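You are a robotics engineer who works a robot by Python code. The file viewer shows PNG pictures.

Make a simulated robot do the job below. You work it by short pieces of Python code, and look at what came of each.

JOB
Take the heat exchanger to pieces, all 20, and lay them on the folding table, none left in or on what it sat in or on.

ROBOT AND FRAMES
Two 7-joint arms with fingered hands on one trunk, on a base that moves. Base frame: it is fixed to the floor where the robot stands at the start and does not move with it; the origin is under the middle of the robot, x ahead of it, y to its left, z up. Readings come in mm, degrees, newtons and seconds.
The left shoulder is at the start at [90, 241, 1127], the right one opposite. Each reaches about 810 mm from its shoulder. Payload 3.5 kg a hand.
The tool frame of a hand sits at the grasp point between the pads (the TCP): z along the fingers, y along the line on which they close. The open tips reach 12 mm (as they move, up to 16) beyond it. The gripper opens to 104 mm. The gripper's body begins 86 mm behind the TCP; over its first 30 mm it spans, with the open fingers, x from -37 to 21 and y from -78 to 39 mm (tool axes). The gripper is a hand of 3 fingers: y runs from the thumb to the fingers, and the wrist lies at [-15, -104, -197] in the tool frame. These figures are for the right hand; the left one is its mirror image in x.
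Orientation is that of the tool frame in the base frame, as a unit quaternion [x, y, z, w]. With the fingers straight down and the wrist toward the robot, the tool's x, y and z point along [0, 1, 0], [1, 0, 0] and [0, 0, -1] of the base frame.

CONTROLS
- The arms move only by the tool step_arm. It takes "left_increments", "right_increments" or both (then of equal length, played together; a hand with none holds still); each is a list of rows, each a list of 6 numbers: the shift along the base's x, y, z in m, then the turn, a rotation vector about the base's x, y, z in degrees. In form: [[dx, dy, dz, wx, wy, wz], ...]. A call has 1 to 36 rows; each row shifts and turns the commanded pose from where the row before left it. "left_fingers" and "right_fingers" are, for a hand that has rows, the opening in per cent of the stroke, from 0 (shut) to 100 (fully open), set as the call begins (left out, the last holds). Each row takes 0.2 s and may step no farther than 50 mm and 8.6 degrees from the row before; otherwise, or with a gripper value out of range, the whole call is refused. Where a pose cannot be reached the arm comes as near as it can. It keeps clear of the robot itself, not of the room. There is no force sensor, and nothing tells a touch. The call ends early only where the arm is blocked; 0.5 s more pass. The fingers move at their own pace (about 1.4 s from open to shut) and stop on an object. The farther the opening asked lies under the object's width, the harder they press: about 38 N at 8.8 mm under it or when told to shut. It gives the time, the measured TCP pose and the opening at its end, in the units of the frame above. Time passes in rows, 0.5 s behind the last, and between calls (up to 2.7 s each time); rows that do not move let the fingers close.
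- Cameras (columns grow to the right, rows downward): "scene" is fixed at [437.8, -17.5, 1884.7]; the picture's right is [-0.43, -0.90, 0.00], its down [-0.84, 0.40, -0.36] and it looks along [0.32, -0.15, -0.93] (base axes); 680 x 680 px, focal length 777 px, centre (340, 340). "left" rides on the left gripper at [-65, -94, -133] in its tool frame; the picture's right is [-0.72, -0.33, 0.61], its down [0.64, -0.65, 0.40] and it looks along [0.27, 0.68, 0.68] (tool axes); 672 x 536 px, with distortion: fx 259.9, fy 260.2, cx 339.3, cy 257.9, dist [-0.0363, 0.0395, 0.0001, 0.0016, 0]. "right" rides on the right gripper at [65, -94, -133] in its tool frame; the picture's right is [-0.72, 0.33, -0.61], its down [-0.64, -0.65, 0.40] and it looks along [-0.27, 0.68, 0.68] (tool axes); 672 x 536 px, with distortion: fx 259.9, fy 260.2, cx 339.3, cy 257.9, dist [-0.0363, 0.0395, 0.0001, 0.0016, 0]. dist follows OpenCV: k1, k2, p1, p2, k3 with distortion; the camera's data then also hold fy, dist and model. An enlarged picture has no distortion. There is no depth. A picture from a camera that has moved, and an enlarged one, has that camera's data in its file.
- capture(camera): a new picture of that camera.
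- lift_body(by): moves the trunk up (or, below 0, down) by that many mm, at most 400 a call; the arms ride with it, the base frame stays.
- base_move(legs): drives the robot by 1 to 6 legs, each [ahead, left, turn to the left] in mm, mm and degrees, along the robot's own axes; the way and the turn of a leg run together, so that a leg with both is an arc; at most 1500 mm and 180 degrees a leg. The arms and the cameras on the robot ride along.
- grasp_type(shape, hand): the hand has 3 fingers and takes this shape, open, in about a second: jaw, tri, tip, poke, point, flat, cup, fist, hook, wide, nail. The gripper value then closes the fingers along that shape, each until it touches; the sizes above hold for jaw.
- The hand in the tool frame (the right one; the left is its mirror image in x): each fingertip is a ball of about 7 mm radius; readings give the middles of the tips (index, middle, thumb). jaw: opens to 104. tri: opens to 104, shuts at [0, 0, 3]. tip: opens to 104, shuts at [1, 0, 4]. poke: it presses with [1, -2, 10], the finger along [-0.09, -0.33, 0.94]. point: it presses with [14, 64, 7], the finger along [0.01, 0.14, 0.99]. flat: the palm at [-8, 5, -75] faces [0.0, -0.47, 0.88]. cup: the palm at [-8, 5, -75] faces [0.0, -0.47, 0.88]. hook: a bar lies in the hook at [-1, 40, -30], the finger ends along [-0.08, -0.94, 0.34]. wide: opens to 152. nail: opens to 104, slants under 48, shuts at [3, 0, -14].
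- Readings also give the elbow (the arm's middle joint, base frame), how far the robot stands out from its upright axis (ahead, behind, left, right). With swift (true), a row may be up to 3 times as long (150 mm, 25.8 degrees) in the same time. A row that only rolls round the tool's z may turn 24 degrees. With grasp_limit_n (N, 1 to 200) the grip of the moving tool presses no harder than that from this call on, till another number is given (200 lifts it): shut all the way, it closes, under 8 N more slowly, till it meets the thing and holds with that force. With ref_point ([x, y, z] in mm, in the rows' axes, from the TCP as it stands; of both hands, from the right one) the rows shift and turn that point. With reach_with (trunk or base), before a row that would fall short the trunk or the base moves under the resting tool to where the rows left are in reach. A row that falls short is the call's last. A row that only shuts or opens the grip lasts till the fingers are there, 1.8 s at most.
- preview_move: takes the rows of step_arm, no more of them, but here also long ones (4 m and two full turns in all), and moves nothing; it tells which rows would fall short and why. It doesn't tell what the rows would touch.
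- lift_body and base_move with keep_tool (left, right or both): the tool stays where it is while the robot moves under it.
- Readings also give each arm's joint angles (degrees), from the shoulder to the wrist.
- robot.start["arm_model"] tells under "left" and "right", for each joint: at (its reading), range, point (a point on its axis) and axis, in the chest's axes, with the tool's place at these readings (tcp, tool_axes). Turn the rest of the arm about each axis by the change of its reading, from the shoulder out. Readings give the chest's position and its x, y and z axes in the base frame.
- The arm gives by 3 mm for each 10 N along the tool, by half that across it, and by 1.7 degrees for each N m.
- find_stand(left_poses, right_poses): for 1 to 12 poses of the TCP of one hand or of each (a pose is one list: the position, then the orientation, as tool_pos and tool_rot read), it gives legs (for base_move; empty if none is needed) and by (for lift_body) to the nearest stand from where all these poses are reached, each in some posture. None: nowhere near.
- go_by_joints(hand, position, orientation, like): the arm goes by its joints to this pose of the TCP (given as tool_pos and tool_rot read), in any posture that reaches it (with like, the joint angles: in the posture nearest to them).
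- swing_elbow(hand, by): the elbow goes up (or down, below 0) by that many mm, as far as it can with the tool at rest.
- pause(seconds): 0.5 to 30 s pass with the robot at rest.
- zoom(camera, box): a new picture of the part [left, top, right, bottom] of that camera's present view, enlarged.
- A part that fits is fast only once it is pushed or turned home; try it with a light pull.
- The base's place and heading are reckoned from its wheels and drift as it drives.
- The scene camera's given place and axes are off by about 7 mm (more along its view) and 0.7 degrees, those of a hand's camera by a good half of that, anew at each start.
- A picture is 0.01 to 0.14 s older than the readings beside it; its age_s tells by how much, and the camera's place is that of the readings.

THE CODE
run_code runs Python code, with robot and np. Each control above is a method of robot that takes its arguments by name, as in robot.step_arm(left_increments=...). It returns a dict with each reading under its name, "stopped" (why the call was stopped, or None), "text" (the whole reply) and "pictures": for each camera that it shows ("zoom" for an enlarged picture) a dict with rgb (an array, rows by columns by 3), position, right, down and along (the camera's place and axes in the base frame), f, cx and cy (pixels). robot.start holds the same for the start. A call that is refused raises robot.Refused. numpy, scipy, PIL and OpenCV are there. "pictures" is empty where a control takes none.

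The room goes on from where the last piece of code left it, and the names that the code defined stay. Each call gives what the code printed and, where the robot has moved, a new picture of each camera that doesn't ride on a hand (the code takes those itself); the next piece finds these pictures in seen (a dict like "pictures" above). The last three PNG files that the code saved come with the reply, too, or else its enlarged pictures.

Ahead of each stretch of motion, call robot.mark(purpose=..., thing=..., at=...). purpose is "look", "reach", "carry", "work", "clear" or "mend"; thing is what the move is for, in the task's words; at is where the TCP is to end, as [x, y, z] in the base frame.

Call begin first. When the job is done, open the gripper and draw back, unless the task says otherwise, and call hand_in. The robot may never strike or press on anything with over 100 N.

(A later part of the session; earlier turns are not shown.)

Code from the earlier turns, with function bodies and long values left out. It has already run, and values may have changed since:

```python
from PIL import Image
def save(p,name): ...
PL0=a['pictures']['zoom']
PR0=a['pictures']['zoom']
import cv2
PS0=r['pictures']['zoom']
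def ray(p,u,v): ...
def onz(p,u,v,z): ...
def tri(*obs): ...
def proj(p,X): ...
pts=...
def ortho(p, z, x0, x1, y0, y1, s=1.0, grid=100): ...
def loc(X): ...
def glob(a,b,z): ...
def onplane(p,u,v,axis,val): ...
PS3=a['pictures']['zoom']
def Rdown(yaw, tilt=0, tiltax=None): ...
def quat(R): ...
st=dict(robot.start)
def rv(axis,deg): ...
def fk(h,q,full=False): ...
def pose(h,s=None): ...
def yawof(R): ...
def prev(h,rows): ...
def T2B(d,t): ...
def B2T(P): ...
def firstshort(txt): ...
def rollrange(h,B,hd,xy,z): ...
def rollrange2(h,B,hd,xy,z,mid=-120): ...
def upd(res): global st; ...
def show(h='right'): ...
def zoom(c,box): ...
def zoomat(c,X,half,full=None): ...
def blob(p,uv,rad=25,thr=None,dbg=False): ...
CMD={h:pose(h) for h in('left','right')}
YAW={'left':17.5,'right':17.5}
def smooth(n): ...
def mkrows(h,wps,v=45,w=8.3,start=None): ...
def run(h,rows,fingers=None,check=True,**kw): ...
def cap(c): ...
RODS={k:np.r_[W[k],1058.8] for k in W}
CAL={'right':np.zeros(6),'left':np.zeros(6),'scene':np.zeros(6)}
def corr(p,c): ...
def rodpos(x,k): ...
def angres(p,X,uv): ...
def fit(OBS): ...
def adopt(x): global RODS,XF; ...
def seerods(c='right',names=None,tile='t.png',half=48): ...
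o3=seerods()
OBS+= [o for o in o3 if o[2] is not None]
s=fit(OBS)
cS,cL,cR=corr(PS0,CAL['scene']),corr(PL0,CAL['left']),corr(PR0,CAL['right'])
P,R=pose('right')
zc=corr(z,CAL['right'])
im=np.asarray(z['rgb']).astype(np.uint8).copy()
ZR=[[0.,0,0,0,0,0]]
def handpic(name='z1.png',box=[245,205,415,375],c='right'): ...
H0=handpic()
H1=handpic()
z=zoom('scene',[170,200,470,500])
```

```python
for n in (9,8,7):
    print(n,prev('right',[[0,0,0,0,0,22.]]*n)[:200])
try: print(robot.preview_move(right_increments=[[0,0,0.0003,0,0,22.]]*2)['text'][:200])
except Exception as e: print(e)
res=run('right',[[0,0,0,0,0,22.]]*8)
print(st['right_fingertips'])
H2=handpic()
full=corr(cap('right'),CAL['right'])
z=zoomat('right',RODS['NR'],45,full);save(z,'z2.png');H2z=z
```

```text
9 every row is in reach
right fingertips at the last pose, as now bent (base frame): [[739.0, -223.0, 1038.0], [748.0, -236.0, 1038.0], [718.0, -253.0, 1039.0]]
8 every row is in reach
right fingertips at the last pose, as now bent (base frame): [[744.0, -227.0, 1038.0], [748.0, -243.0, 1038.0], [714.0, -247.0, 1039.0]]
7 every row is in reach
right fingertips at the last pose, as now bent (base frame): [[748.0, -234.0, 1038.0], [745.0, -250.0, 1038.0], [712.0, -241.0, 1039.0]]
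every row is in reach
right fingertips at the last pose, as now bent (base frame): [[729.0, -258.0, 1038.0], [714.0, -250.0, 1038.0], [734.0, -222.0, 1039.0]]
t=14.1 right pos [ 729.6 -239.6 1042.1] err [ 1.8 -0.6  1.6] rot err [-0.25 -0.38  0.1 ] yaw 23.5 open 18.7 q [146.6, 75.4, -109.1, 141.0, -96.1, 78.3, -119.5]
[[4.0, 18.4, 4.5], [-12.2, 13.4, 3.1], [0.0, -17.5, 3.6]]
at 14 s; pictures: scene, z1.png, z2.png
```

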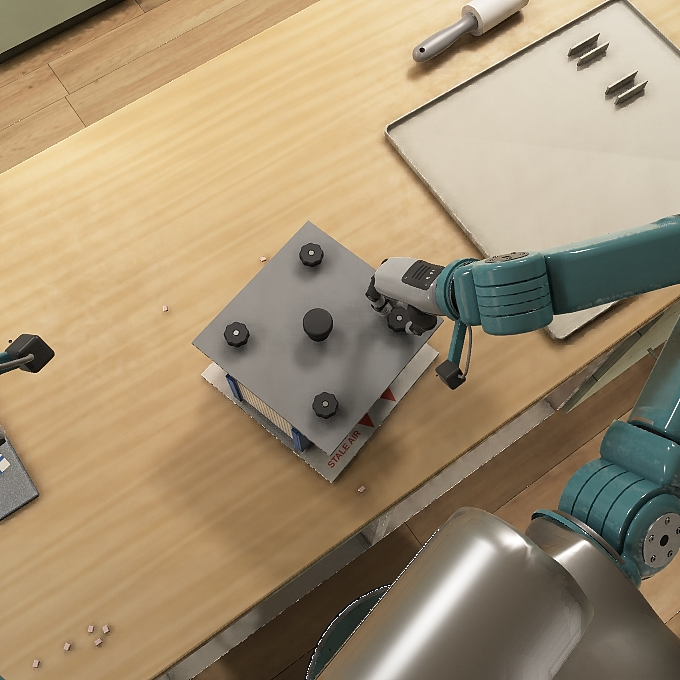

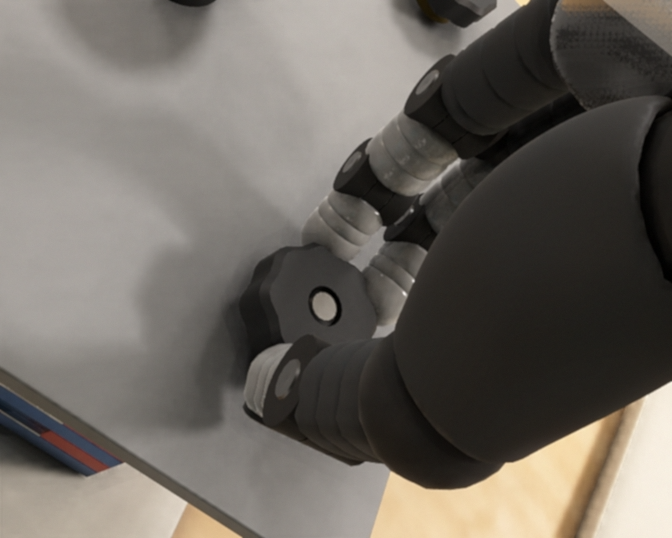

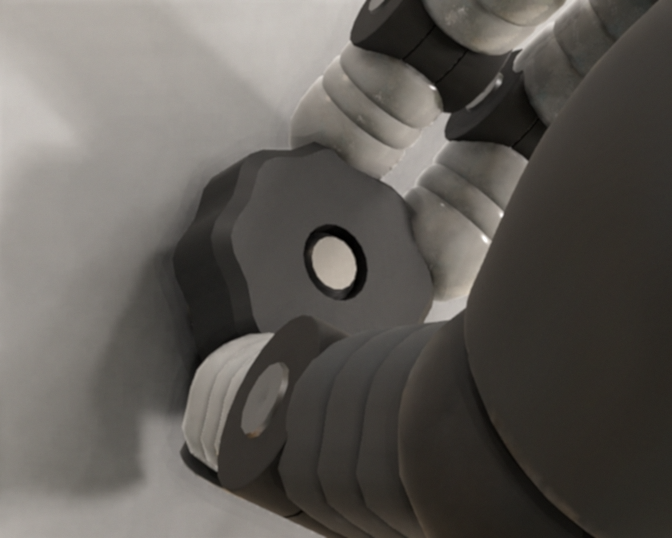

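```python
ims=[]
for k in ('NL','FL','FR'):
    z=zoomat('right',RODS[k]-[0,0,9],45,full);im=np.asarray(z['rgb']).astype(float)
    ims.append(np.clip(255*(im/255)**0.6,0,255).astype(np.uint8))
fl=corr(cap('left'),CAL['left']);print(proj(fl,RODS['FL']))
z=zoomat('left',RODS['FL']-[0,0,9],45,fl);ims.append(np.clip(255*(np.asarray(z['rgb'])/255)**0.6,0,255).astype(np.uint8))
Image.fromarray(np.vstack([np.hstack(ims[:2]),np.hstack(ims[2:])])).save('t.png')
cr=[cv2.resize(np.clip(255*(np.asarray(Hh['rgb'])[230:380,230:390]/255)**0.6,0,255).astype(np.uint8),None,fx=3,fy=3,interpolation=cv2.INTER_CUBIC) for Hh in (H0,H1,H2)]
Image.fromarray(np.hstack(cr)).save('t2.png')
```

```text
[694.39 260.77]
at 14 s; pictures: t.png, t2.png
```

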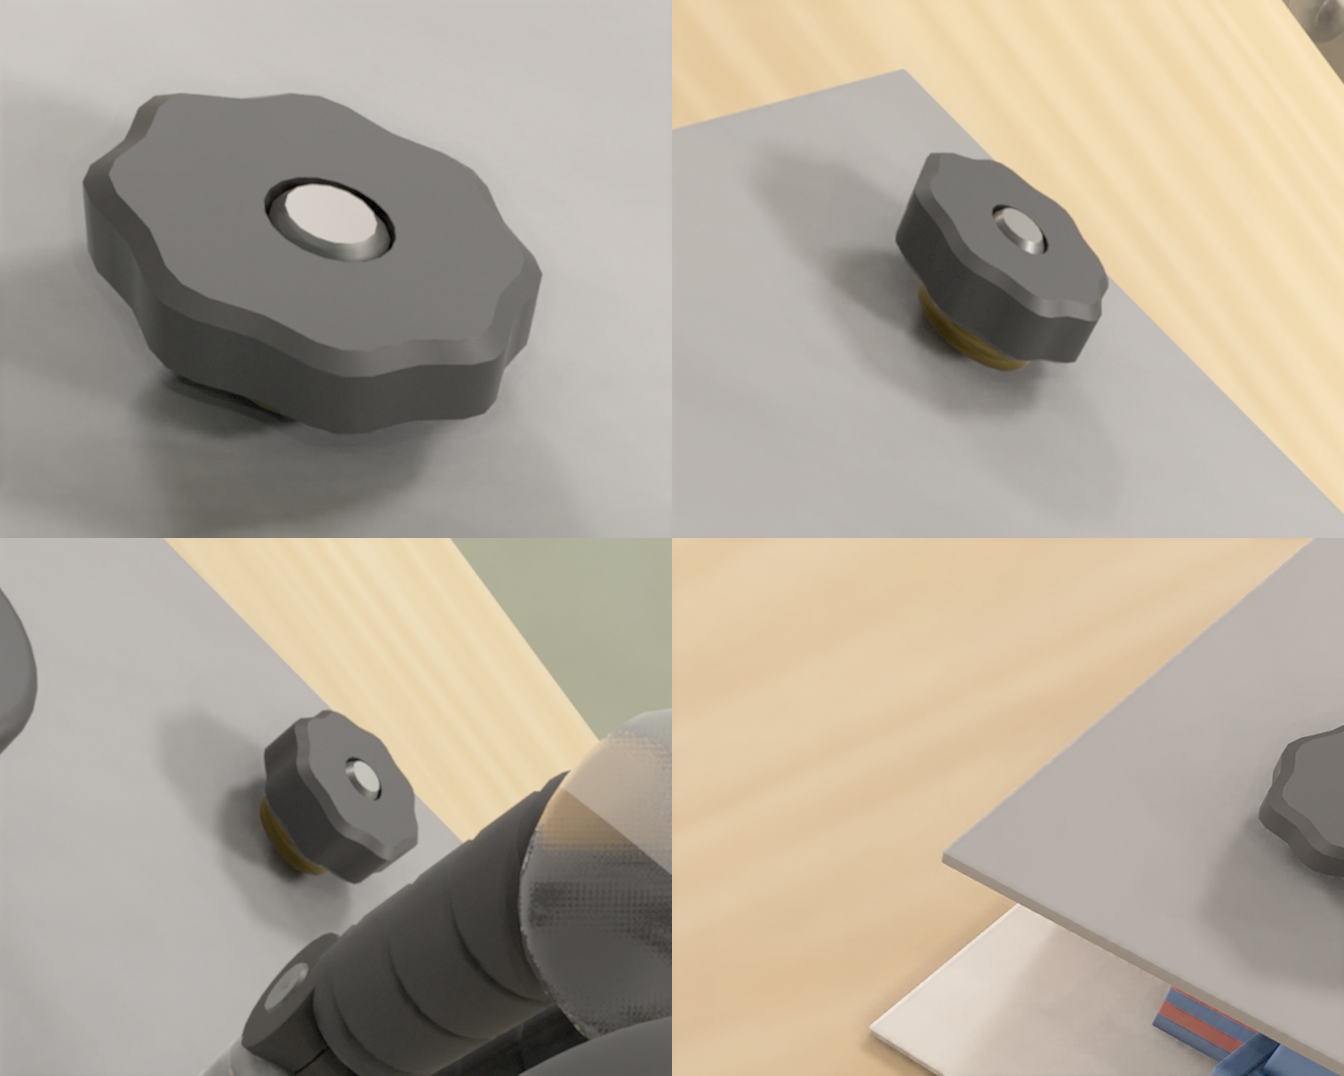

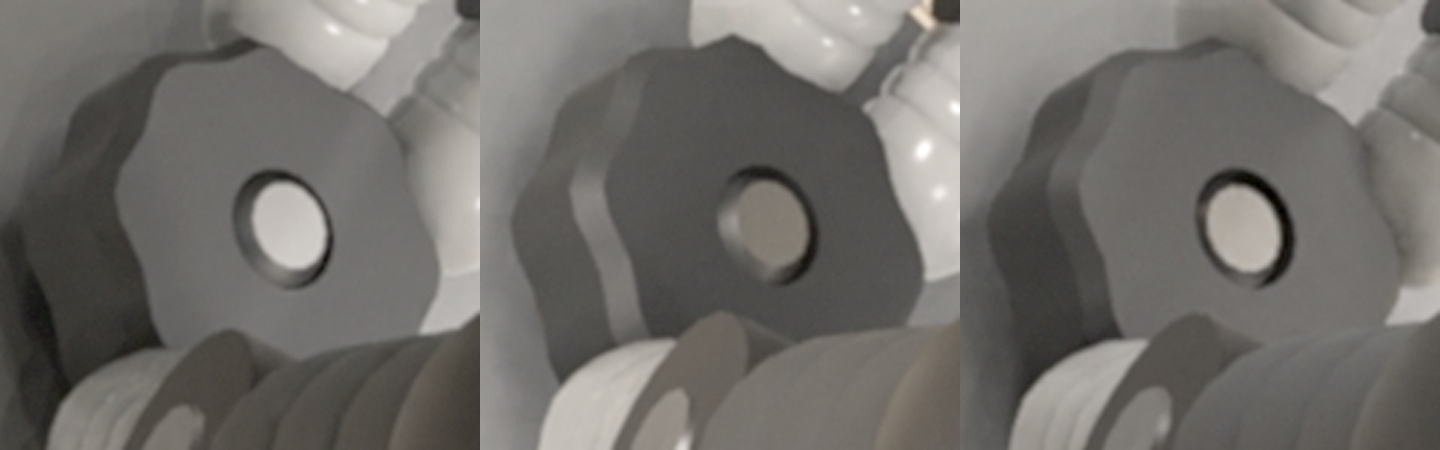

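```python
res=run('right',[[0,0,0.0015,0,0,0]]*2)
print(st['right_fingertips'])
H3=handpic()
cr=[cv2.resize(np.clip(255*(np.asarray(Hh['rgb'])[230:380,230:390]/255)**0.6,0,255).astype(np.uint8),None,fx=3,fy=3,interpolation=cv2.INTER_CUBIC) for Hh in (H0,H2,H3)]
Image.fromarray(np.hstack(cr)).save('t2.png')
```

```text
t=14.9 right pos [ 729.3 -240.2 1044. ] err [ 1.5 -1.2  0.5] rot err [-0.32 -0.07  0.01] yaw 23.5 open 18.9 q [146.6, 75.2, -108.9, 140.8, -95.7, 78.5, -119.6]
[[4.0, 18.4, 4.5], [-11.5, 13.7, 2.8], [0.0, -17.5, 3.6]]
at 15 s; pictures: scene, z1.png, t2.png
```

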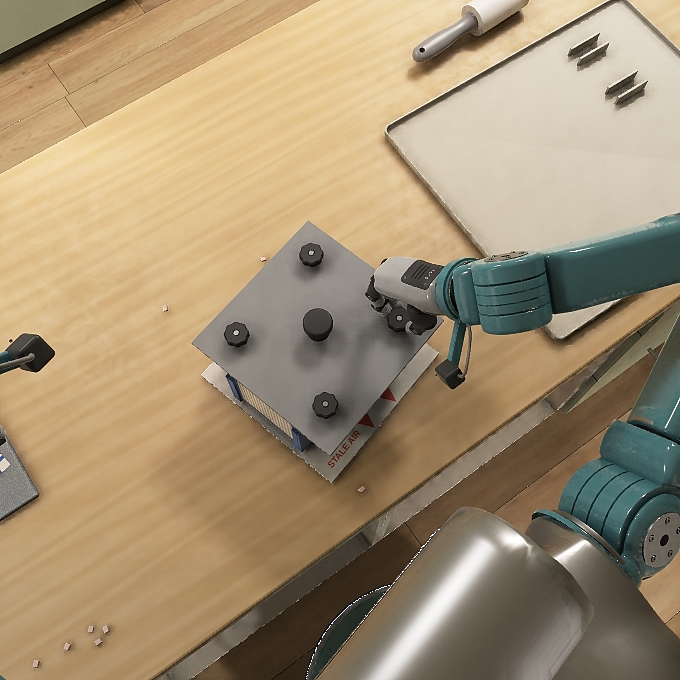

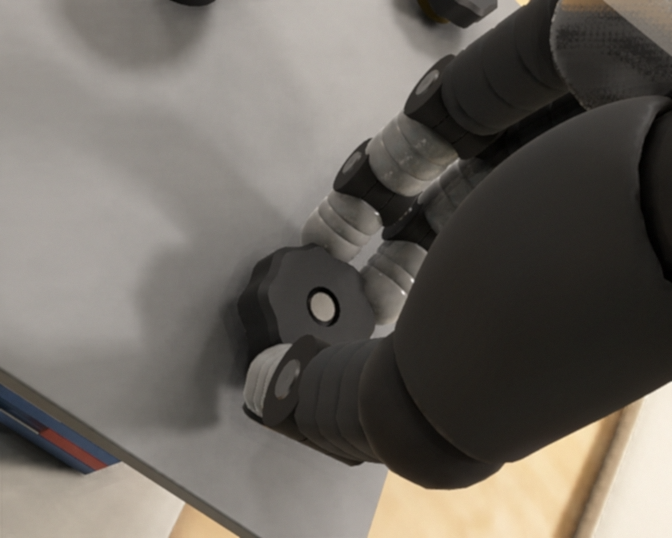

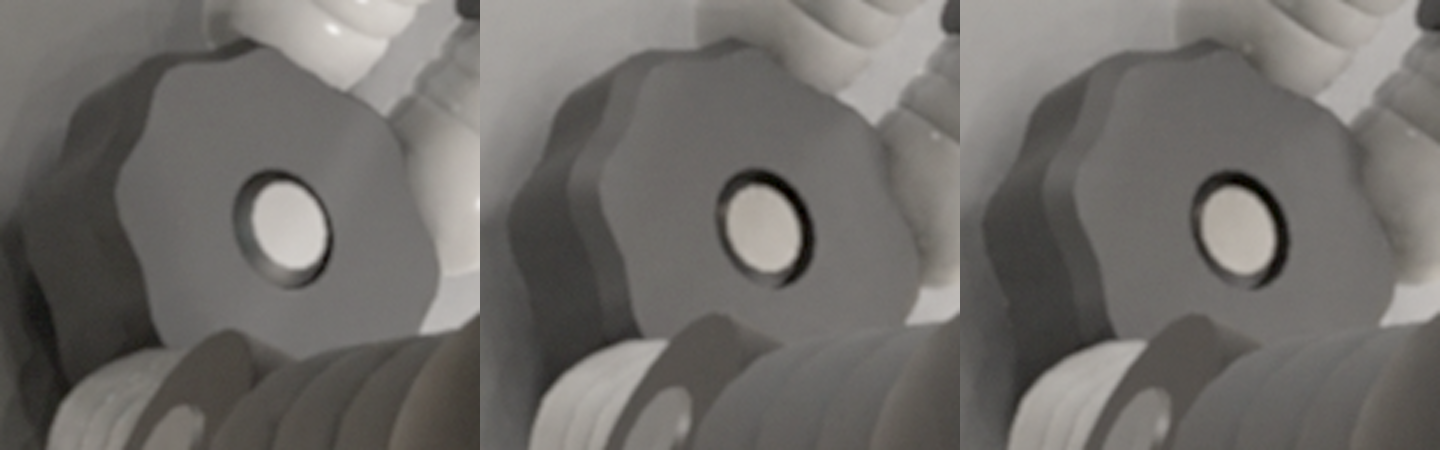

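```python
def rollrows(deg,dxyz=(0,0,0),mx=23.8):
    n=int(np.ceil(abs(deg)/mx));return [[dxyz[0]/n/1000,dxyz[1]/n/1000,dxyz[2]/n/1000,0,0,deg/n]]*n
for y in (-280,-290,-300): print(y,prev('right',rollrows(y-YAW['right']))[:160])
try:
    res=run('right',ZR+rollrows(-282-YAW['right'],(0,0,-2.5)),fingers=37)
except robot.Refused as e:
    print('refused',e)
    res=run('right',[[0.,0,-0.0025,0,0,0]]+ZR+rollrows(-282-YAW['right']),fingers=37)
H4=handpic()
```

```text
-280 every row is in reach
right fingertips at the last pose, as now bent (base frame): [[728.0, -220.0, 1041.0], [743.0, -227.0, 1042.0], [727.0, -257.0, 1042.0]]
-290 every row is in reach
right fingertips at the last pose, as now bent (base frame): [[731.0, -220.0, 1041.0], [745.0, -230.0, 1042.0], [724.0, -256.0, 1042.0]]
-300 right hand would fall short: row 14 (row 14: joint 1, 7 at its end (1 is at the shoulder); short by 1.0 mm and 9.0 degrees; another posture of the arm reaches t
t=19.2 right pos [ 730.8 -239.4 1041.9] err [ 3.  -0.4  0.9] rot err [ 0.33 -0.15 -0.  ] yaw -282.0 open 39.6 q [152.5, 78.0, -122.2, 123.4, -61.0, 64.0, 161.8]
at 19 s; pictures: scene, z1.png
```

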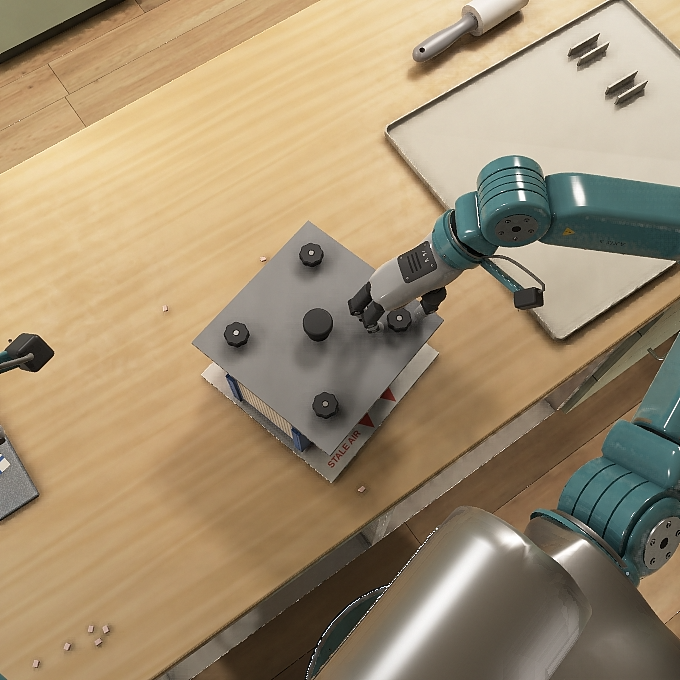

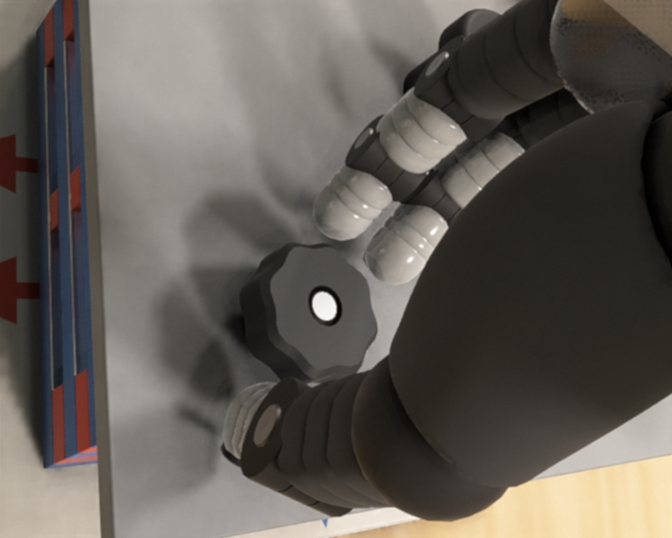

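```python
for y in (45,55,65): print(y,prev('right',rollrows(y-YAW['right']))[:160])
res=run('right',ZR+rollrows(325,(0,0,2.0)),fingers=0,grasp_limit_n=15)
print(st['right_fingertips'])
H5=handpic()
def crops(Hs,name='t2.png'):
    cr=[cv2.resize(np.clip(255*(np.asarray(Hh['rgb'])[230:380,230:390]/255)**0.6,0,255).astype(np.uint8),None,fx=3,fy=3,interpolation=cv2.INTER_CUBIC) for Hh in Hs]
    Image.fromarray(np.hstack(cr)).save(name)
crops((H0,H4,H5))
```

```text
45 every row is in reach
right fingertips at the last pose, as now bent (base frame): [[744.0, -216.0, 1038.0], [757.0, -228.0, 1038.0], [711.0, -258.0, 1039.0]]
55 every row is in reach
right fingertips at the last pose, as now bent (base frame): [[740.0, -214.0, 1038.0], [754.0, -223.0, 1038.0], [714.0, -261.0, 1039.0]]
65 right hand would fall short: row 15 (row 15: joint 7 at its end (1 is at the shoulder); short by 0.0 mm and 4.0 degrees; another posture of the arm reaches the 
t=23.2 right pos [ 729.5 -239.2 1043.9] err [ 1.7 -0.2  0.9] rot err [ 0.21 -0.09 -0.1 ] yaw 43.0 open 21.8 q [144.5, 80.3, -108.5, 136.3, -87.3, 69.7, -146.7]
[[6.2, 19.0, 3.2], [-12.1, 14.5, 4.2], [1.3, -18.5, 3.3]]
at 23 s; pictures: scene, z1.png, t2.png
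```

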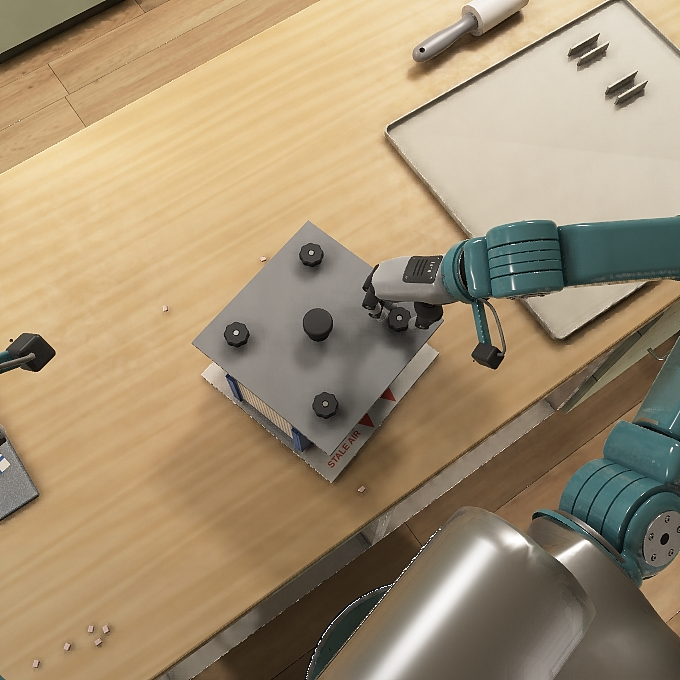

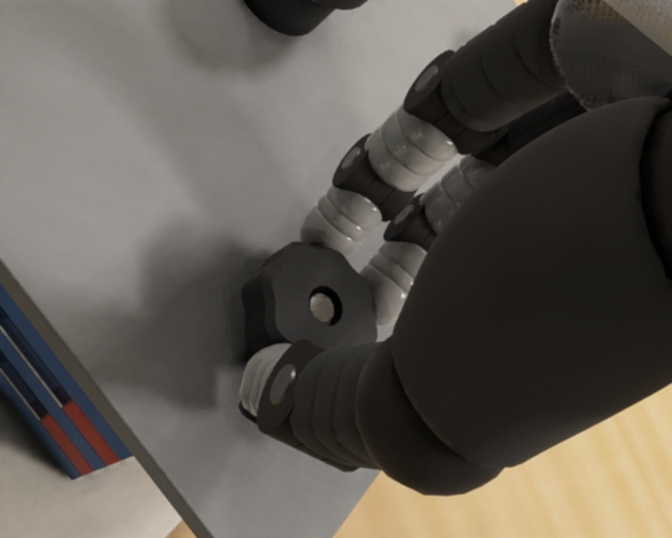

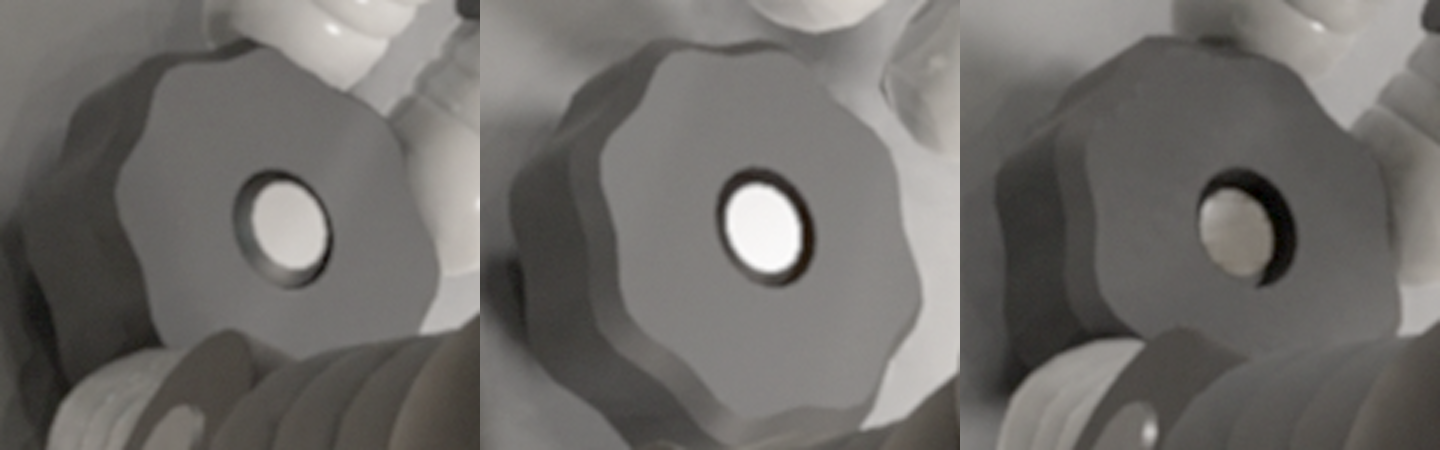

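```python
res=run('right',ZR+rollrows(-328,(0,0,-1.0)),fingers=36)
H6=handpic()
res=run('right',ZR+rollrows(328,(0,0,3.0)),fingers=0,grasp_limit_n=15)
print(st['right_fingertips'])
H7=handpic()
crops((H5,H6,H7))
```

```text
t=27.6 right pos [ 730.5 -237.8 1040.6] err [ 2.7  1.2 -1.4] rot err [ 0.18 -0.37 -0.24] yaw -285.0 open 37.4 q [151.5, 78.8, -120.6, 125.0, -64.0, 63.8, 166.9]
t=31.7 right pos [ 730.6 -239.7 1044.7] err [ 2.8 -0.7 -0.3] rot err [ 0.22 -0.35  0.01] yaw 43.0 open 20.9 q [145.1, 80.2, -108.8, 136.3, -87.2, 69.7, -146.8]
[[5.7, 18.5, 3.6], [-10.4, 13.9, 2.1], [-0.5, -19.2, 2.7]]
at 32 s; pictures: scene, z1.png, t2.png
```

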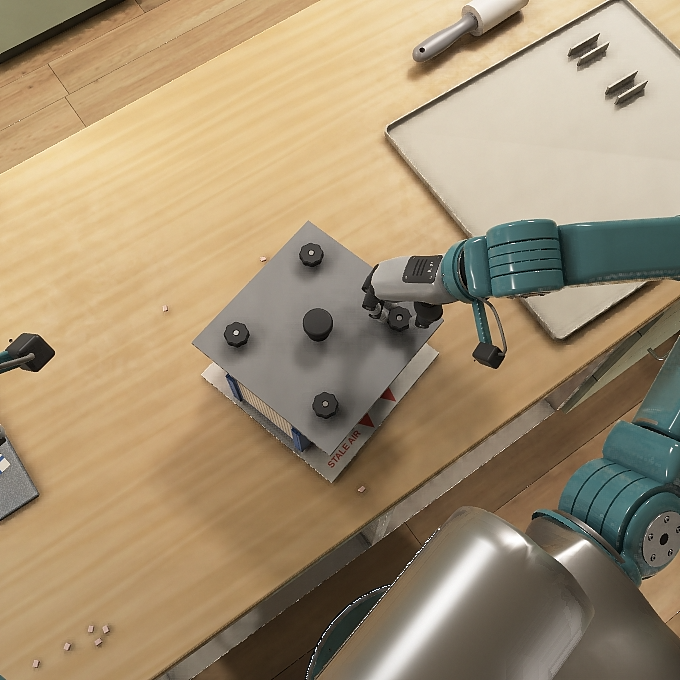

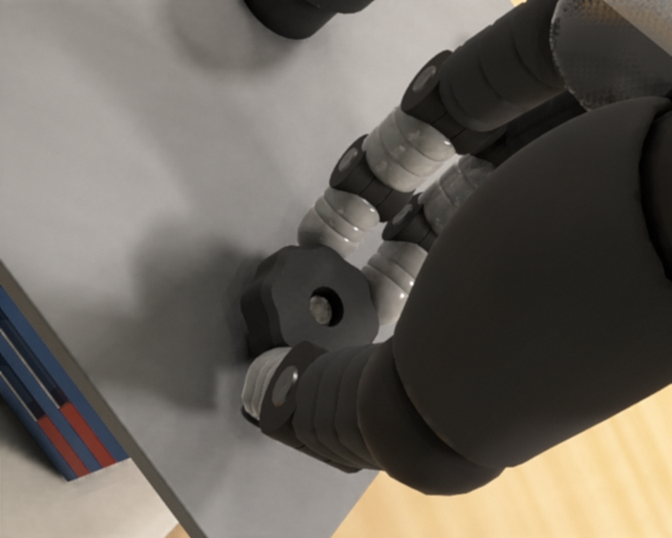

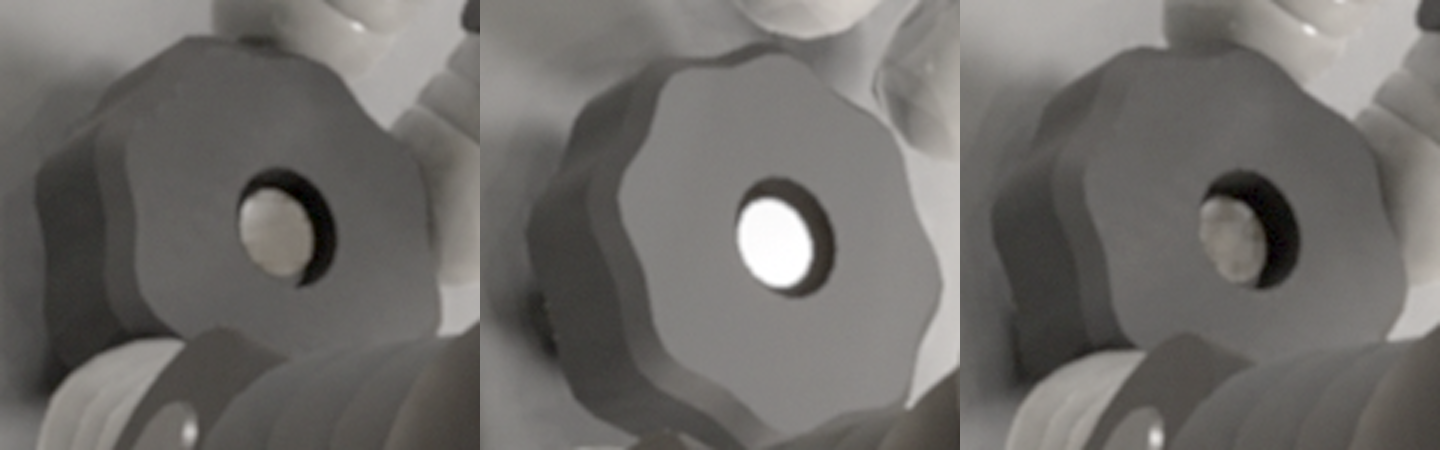

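```python
def stroke(deg=328,down=-2.1,up=3.0):
    run('right',ZR+rollrows(-deg,(0,0,down)),fingers=36)
    Ha=handpic()
    run('right',ZR+rollrows(deg,(0,0,up)),fingers=0,grasp_limit_n=15)
    print(st['right_fingertips'])
    return Ha,handpic()
H8,H9=stroke(down=-1.5,up=3.0)
crops((H7,H8,H9))
```

```text
t=36.5 right pos [ 731.1 -238.6 1044.8] err [3.3 0.4 1.3] rot err [ 0.21 -0.14 -0.13] yaw -285.0 open 36.6 q [152.5, 78.3, -121.2, 124.5, -63.2, 64.0, 166.6]
t=40.6 right pos [ 732.3 -239.9 1045.5] err [ 4.5 -0.9 -1. ] rot err [-0.08 -0.47 -0.1 ] yaw 43.0 open 18.7 q [144.2, 79.9, -107.7, 135.9, -86.9, 70.2, -146.9]
[[5.5, 16.4, 3.1], [-11.1, 12.9, 4.4], [0.8, -19.5, 3.2]]
at 41 s; pictures: scene, z1.png, t2.png
```

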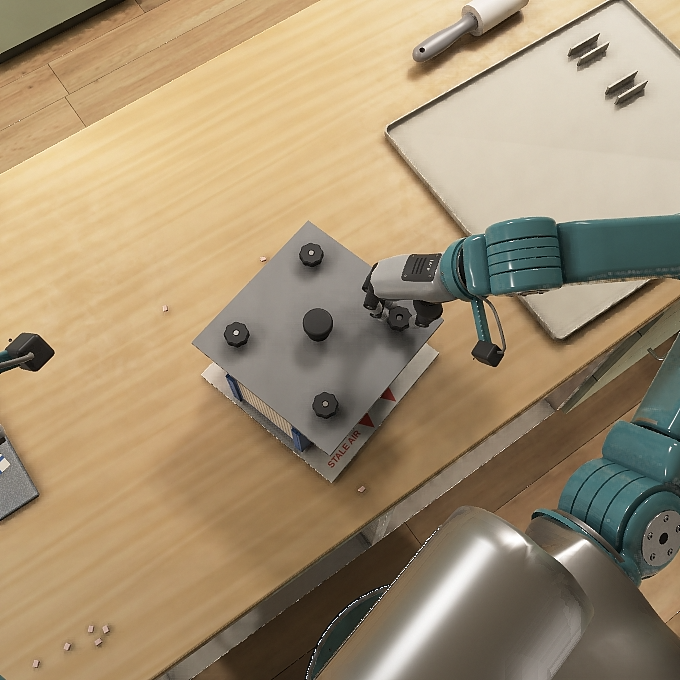

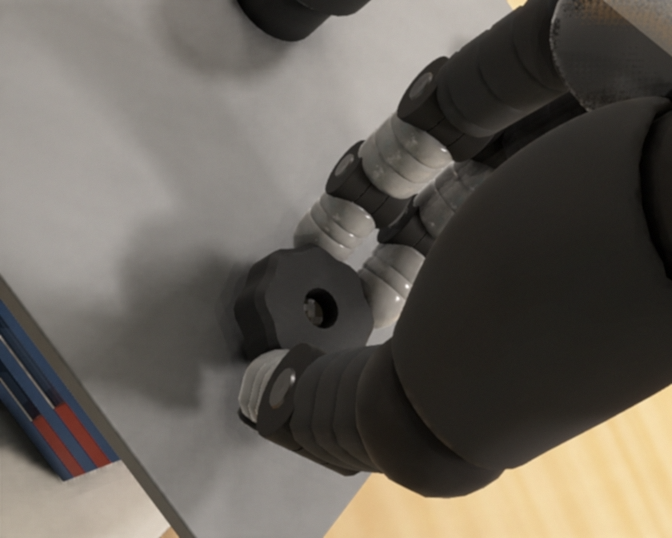

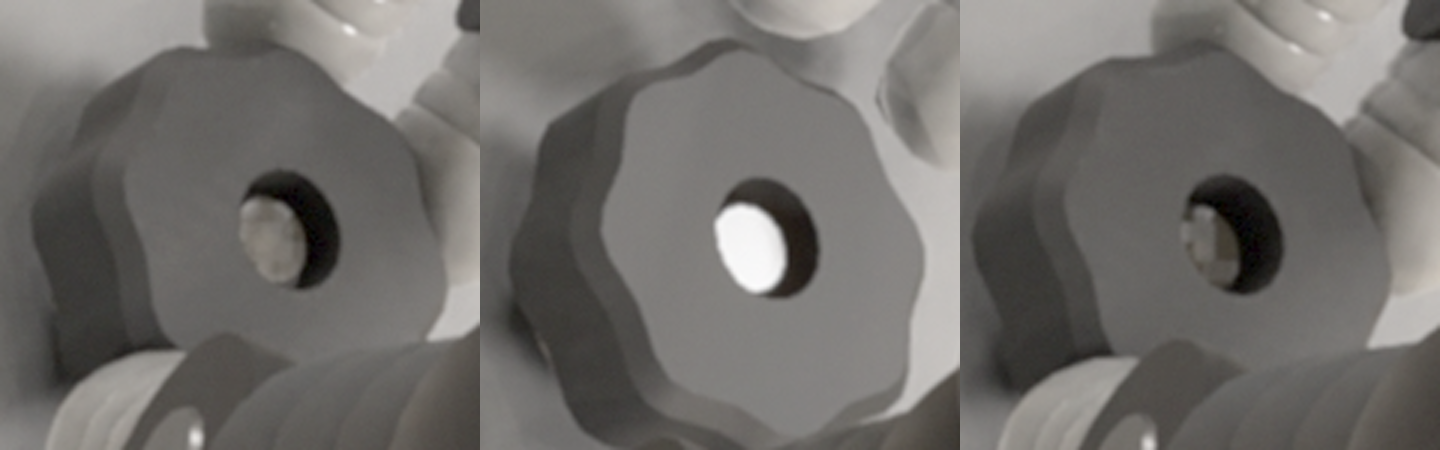

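```python
def axisz(p,u,v,xy):
    o,d=ray(p,u,v);t=((np.array(xy)-o[:2])@d[:2])/(d[:2]@d[:2]);X=o+t*d;return X[2],np.linalg.norm(X[:2]-xy)
for nm,Hh,c in (('H0',H0,(283,229)),('H2',H2,(285,228)),('H4',H4,(286,227)),('H5',H5,(287,228)),('H6',H6,(305,237)),('H7',H7,(290,230)),('H8',H8,(288,238)),('H9',H9,(272,235))):
    print(nm,np.round(axisz(corr(Hh,CAL['right']),230+(c[0]+.5)/3-.5,230+(c[1]+.5)/3-.5,RODS['NR'][:2]),2))
print(st['robot x, y, heading'],st['chest position'])
z=zoom('scene',[345,265,458,378]);
Image.fromarray(np.hstack([PS3['rgb'],z['rgb']]).astype(np.uint8)).save('t.png')
```

```text
H0 [1041.95    1.68]
H2 [1040.76    0.51]
H4 [1041.74    1.24]
H5 [1042.7     0.63]
H6 [1042.38    0.88]
H7 [1043.48    0.83]
H8 [1043.5     1.02]
H9 [1043.66    1.14]
[258.2, -112.8, 17.5] [327.9, -92.7, 1131.6]
at 41 s; pictures: t.png
```

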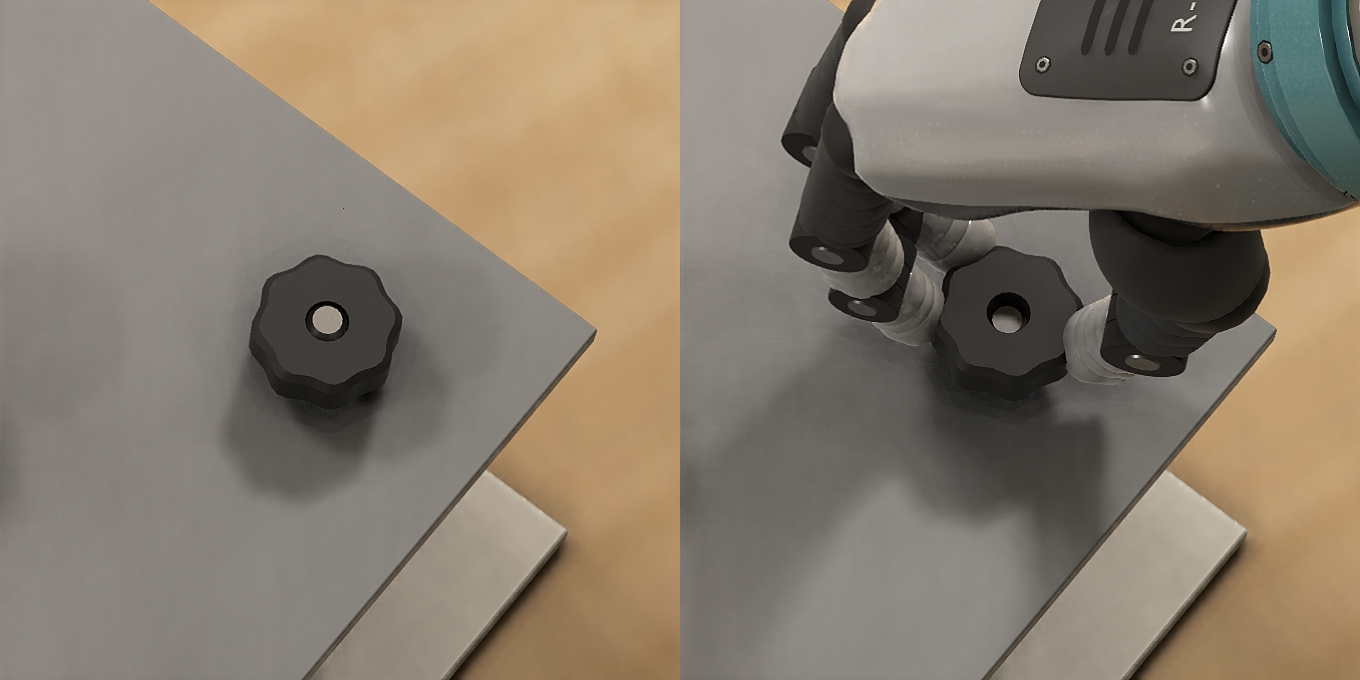

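```python
def thumb_world(h='right'):
    P,R=pose(h);return P+R@np.array(st[h+'_fingertips'][2])
def circle(a0,turns,r0,r=9.5,rise=0.85,n=8):
    N=int(round(turns*n));pts_=[np.array([r0*np.cos(np.radians(a0)),r0*np.sin(np.radians(a0)),0])]
    for i in range(1,N+1):
        a=np.radians(a0+360*i/n);rr=r if i<N else r0
        pts_.append(np.array([rr*np.cos(a),rr*np.sin(a),rise*i/n]))
    return [[*map(float,(b-a)/1000),0,0,0] for a,b in zip(pts_[:-1],pts_[1:])]
yh=np.array([np.cos(np.radians(YAW['right'])),np.sin(np.radians(YAW['right'])),0])
bias=np.array([3.0,-0.5,0]);N0=np.r_[RODS['NR'][:2],0]
tgt=N0+18*yh-bias
rows=ZR+mkrows('right',[(np.r_[CMD['right'][0][:2],1059],0),(np.r_[tgt[:2],1059],0),(np.r_[tgt[:2],1052],0,4)])
res=run('right',rows,fingers=36)
print(st['right_fingertips'],thumb_world()-N0)
Ha=handpic('z1.png',[235,240,405,410]);Sa=zoom('scene',[345,265,458,378]);save(Sa,'z2.png')
```

```text
t=43.1 right pos [ 741.9 -225.  1057.4] err [2.14 1.66 5.4 ] rot err [-0.15 -0.06 -0.25] yaw 43.0 open 37.3 q [143.3, 75.5, -106.4, 132.4, -85.9, 69.9, -145.8]
[[6.1, 25.9, 4.0], [-11.7, 25.3, 3.6], [-0.3, -27.2, 2.6]] [  -7.44   -4.28 1054.83]
at 43 s; pictures: scene, z1.png, z2.png
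```

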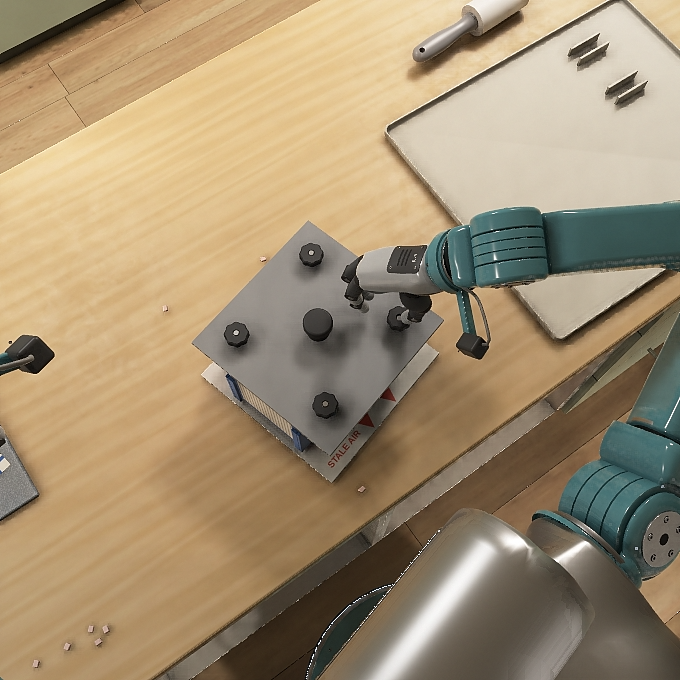

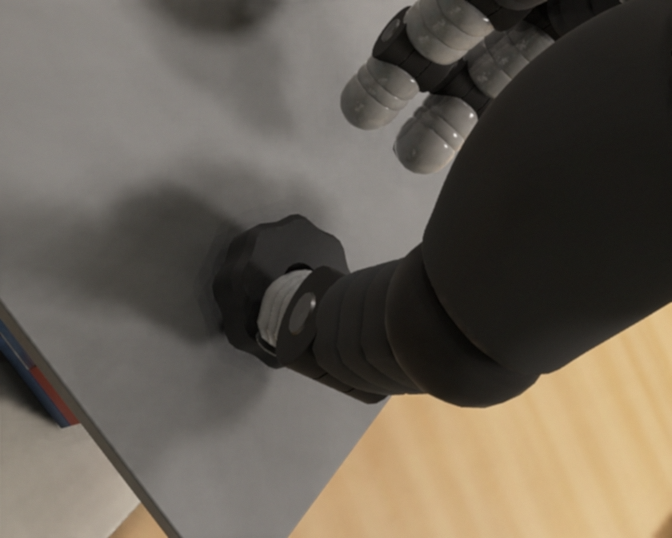

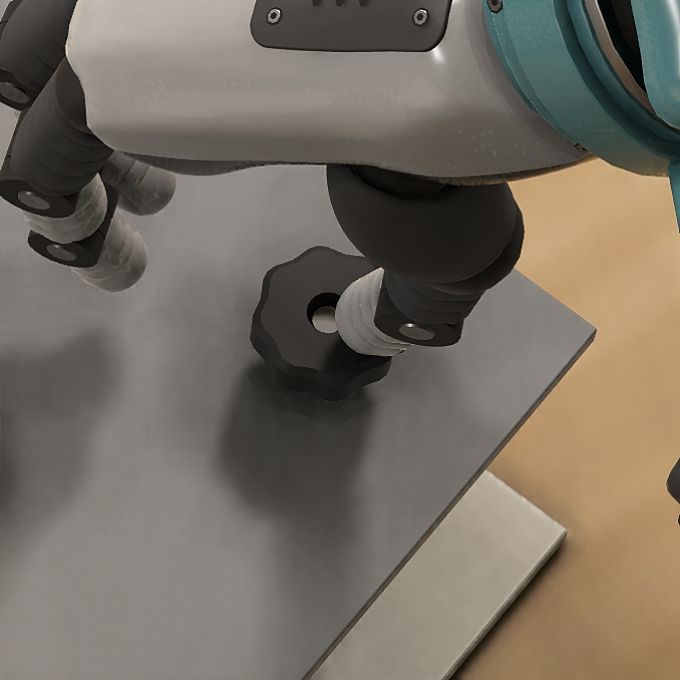

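```python
z=zoom('right',[255,305,345,395]);zc=corr(z,CAL['right']);im=np.clip(255*(np.asarray(z['rgb'])/255)**0.6,0,255).astype(np.uint8).copy()
def ring(im,p,c,r,col=(0,255,0)):
    pp=np.array([proj(p,[c[0]+r*np.cos(a),c[1]+r*np.sin(a),c[2]]) for a in np.linspace(0,2*np.pi,48)])
    cv2.polylines(im,[np.round(pp).astype(np.int32)],True,col,1)
X=thumb_world();g=proj(zc,X);cv2.circle(im,tuple(int(round(x)) for x in g),int(7*z['f']/((X-zc['position'])@zc['along'])),(255,255,0),1)
g=proj(zc,X-[0,0,7]);cv2.drawMarker(im,tuple(int(round(x)) for x in g),(255,0,0),0,12,1)
for zz,col in ((1044,(0,255,0)),(1047,(0,255,255))):
    ring(im,zc,np.r_[N0[:2],zz],13,col);ring(im,zc,np.r_[N0[:2],zz],3.7,col)
Image.fromarray(im).save('z1.png')
z=zoom('scene',[345,265,458,378]);im=np.asarray(z['rgb'])[230:430,230:480]
Image.fromarray(cv2.resize(np.clip(255*(im/255)**0.6,0,255).astype(np.uint8),None,fx=3,fy=3,interpolation=cv2.INTER_CUBIC)).save('z2.png')
```

```text
at 43 s; pictures: z1.png, z2.png
```

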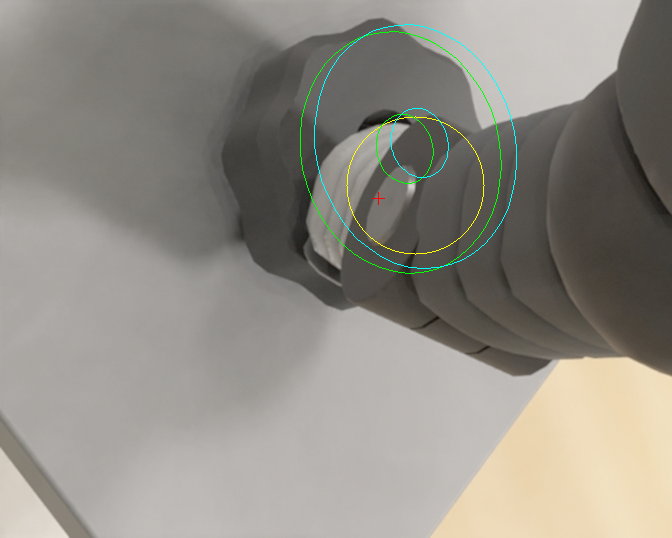

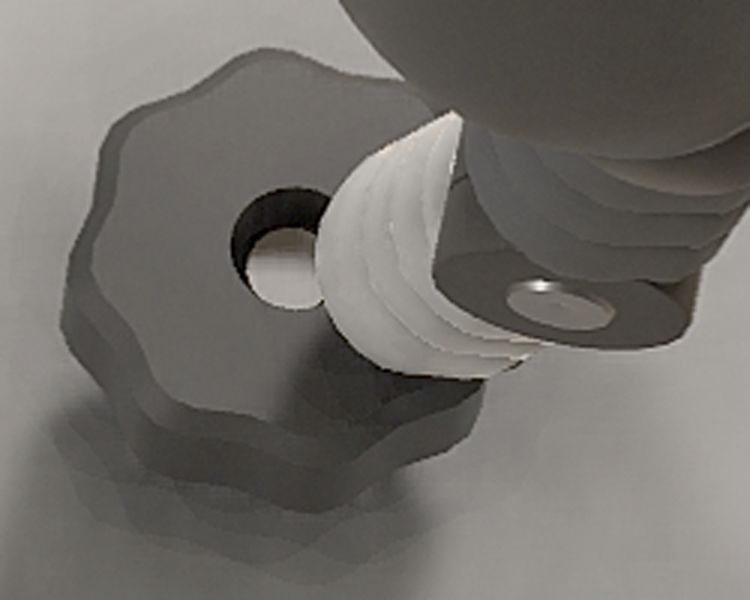

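```python
P,R=pose('right')
for zz in (1042,):
    c=onz(zc,387,145,zz)
    for uv in ((387,145),(305,245),(318,268),(338,282),(335,235)):
        X=onz(zc,*uv,zz);print(uv,'tool',R.T@(X-P),'from nut',R.T@(X-c))
```

```text
(387, 145) tool [ -0.98 -18.72  15.42] from nut [0. 0. 0.]
(305, 245) tool [  2.41 -33.25  15.43] from nut [  3.39 -14.54   0.01]
(318, 268) tool [ -0.03 -34.42  15.44] from nut [  0.95 -15.71   0.01]
(338, 282) tool [ -2.74 -34.4   15.44] from nut [ -1.76 -15.68   0.02]
(335, 235) tool [ -0.12 -30.51  15.43] from nut [  0.86 -11.79   0.01]
at 43 s; pictures: none, as the robot has not moved
```

```python
rows=[[0,0,0.004,0,0,0]]+circle(223,4,8.5)
res=run('right',rows)
print(st['right_fingertips'],thumb_world()-N0)
Sb=zoom('scene',[345,265,458,378]);Hb=handpic('z1.png',[235,240,405,410])
def scrop(Ss,name='z2.png',box=(230,430,230,430)):
    Image.fromarray(np.hstack([cv2.resize(np.clip(255*(np.asarray(S['rgb'])[box[0]:box[1],box[2]:box[3]]/255)**0.6,0,255).astype(np.uint8),None,fx=2,fy=2,interpolation=cv2.INTER_CUBIC) for S in Ss])).save(name)
scrop((PS3,Sa,Sb))
```

```text
t=50.1 right pos [ 742.8 -227.  1058.3] err [ 3.04 -0.34 -1.1 ] rot err [-0.05 -0.11 -0.25] yaw 43.0 open 36.4 q [145.3, 75.7, -107.8, 132.3, -85.3, 69.9, -146.3]
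[[6.1, 25.9, 4.0], [-11.7, 25.3, 3.6], [0.4, -26.2, 2.8]] [  -6.28   -5.08 1055.48]
at 50 s; pictures: scene, z1.png, z2.png
```

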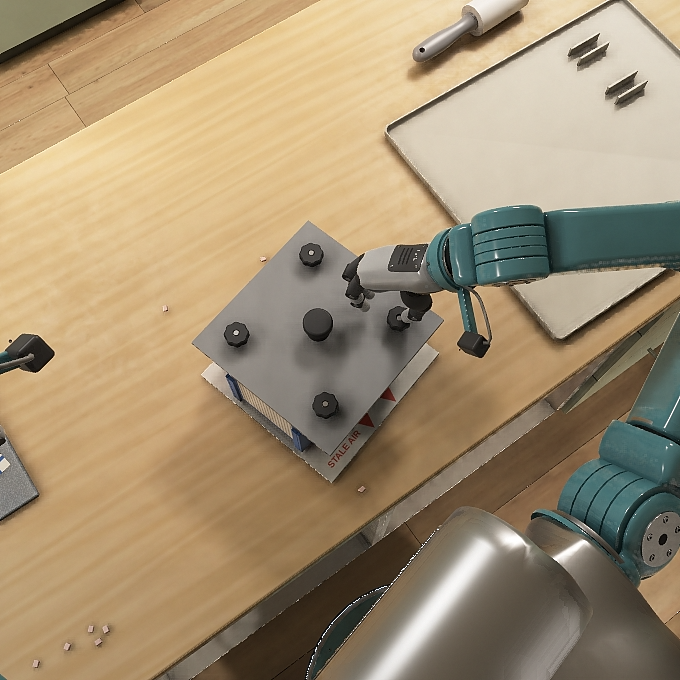

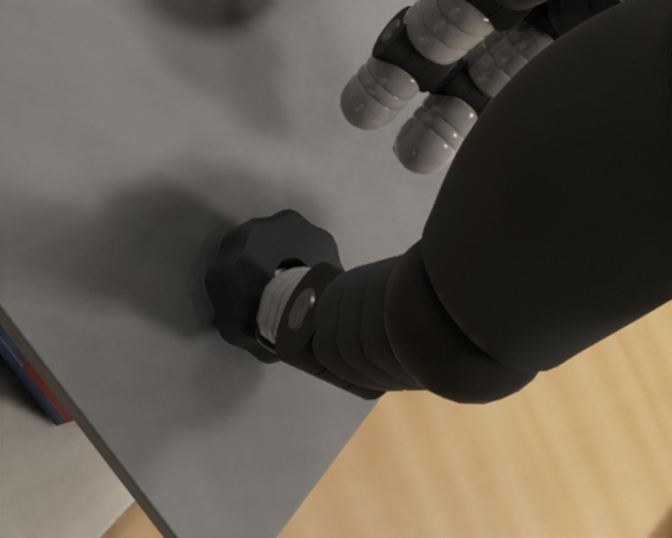

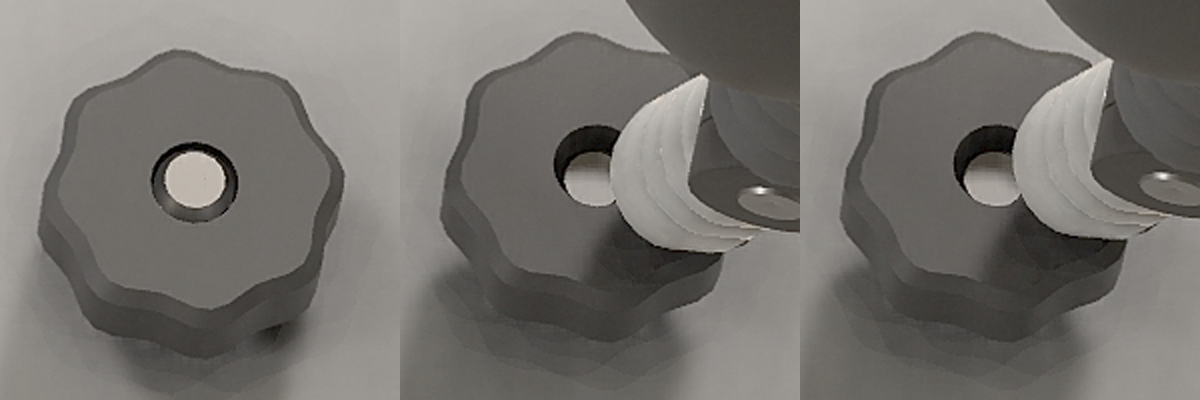

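```python
dz=1053.0-CMD['right'][0][2]
rows=[[0,0,dz/2000,0,0,0]]*2+circle(223,2,8.5,r=10.5,rise=0.6)
res=run('right',rows)
print(st['right_fingertips'],thumb_world()-N0)
Sc=zoom('scene',[345,265,458,378]);Hb=handpic('z1.png',[235,240,405,410])
scrop((Sa,Sb,Sc))
```

```text
t=54.2 right pos [ 745.3 -225.9 1056.8] err [5.54 0.76 2.6 ] rot err [ 0.12 -0.3   0.01] yaw 43.0 open 35.6 q [143.8, 75.8, -107.1, 132.3, -86.2, 69.3, -146.5]
[[6.1, 25.9, 4.0], [-11.7, 25.3, 3.6], [0.8, -19.9, 2.3]] [   0.63    0.54 1054.39]
at 54 s; pictures: scene, z1.png, z2.png
```

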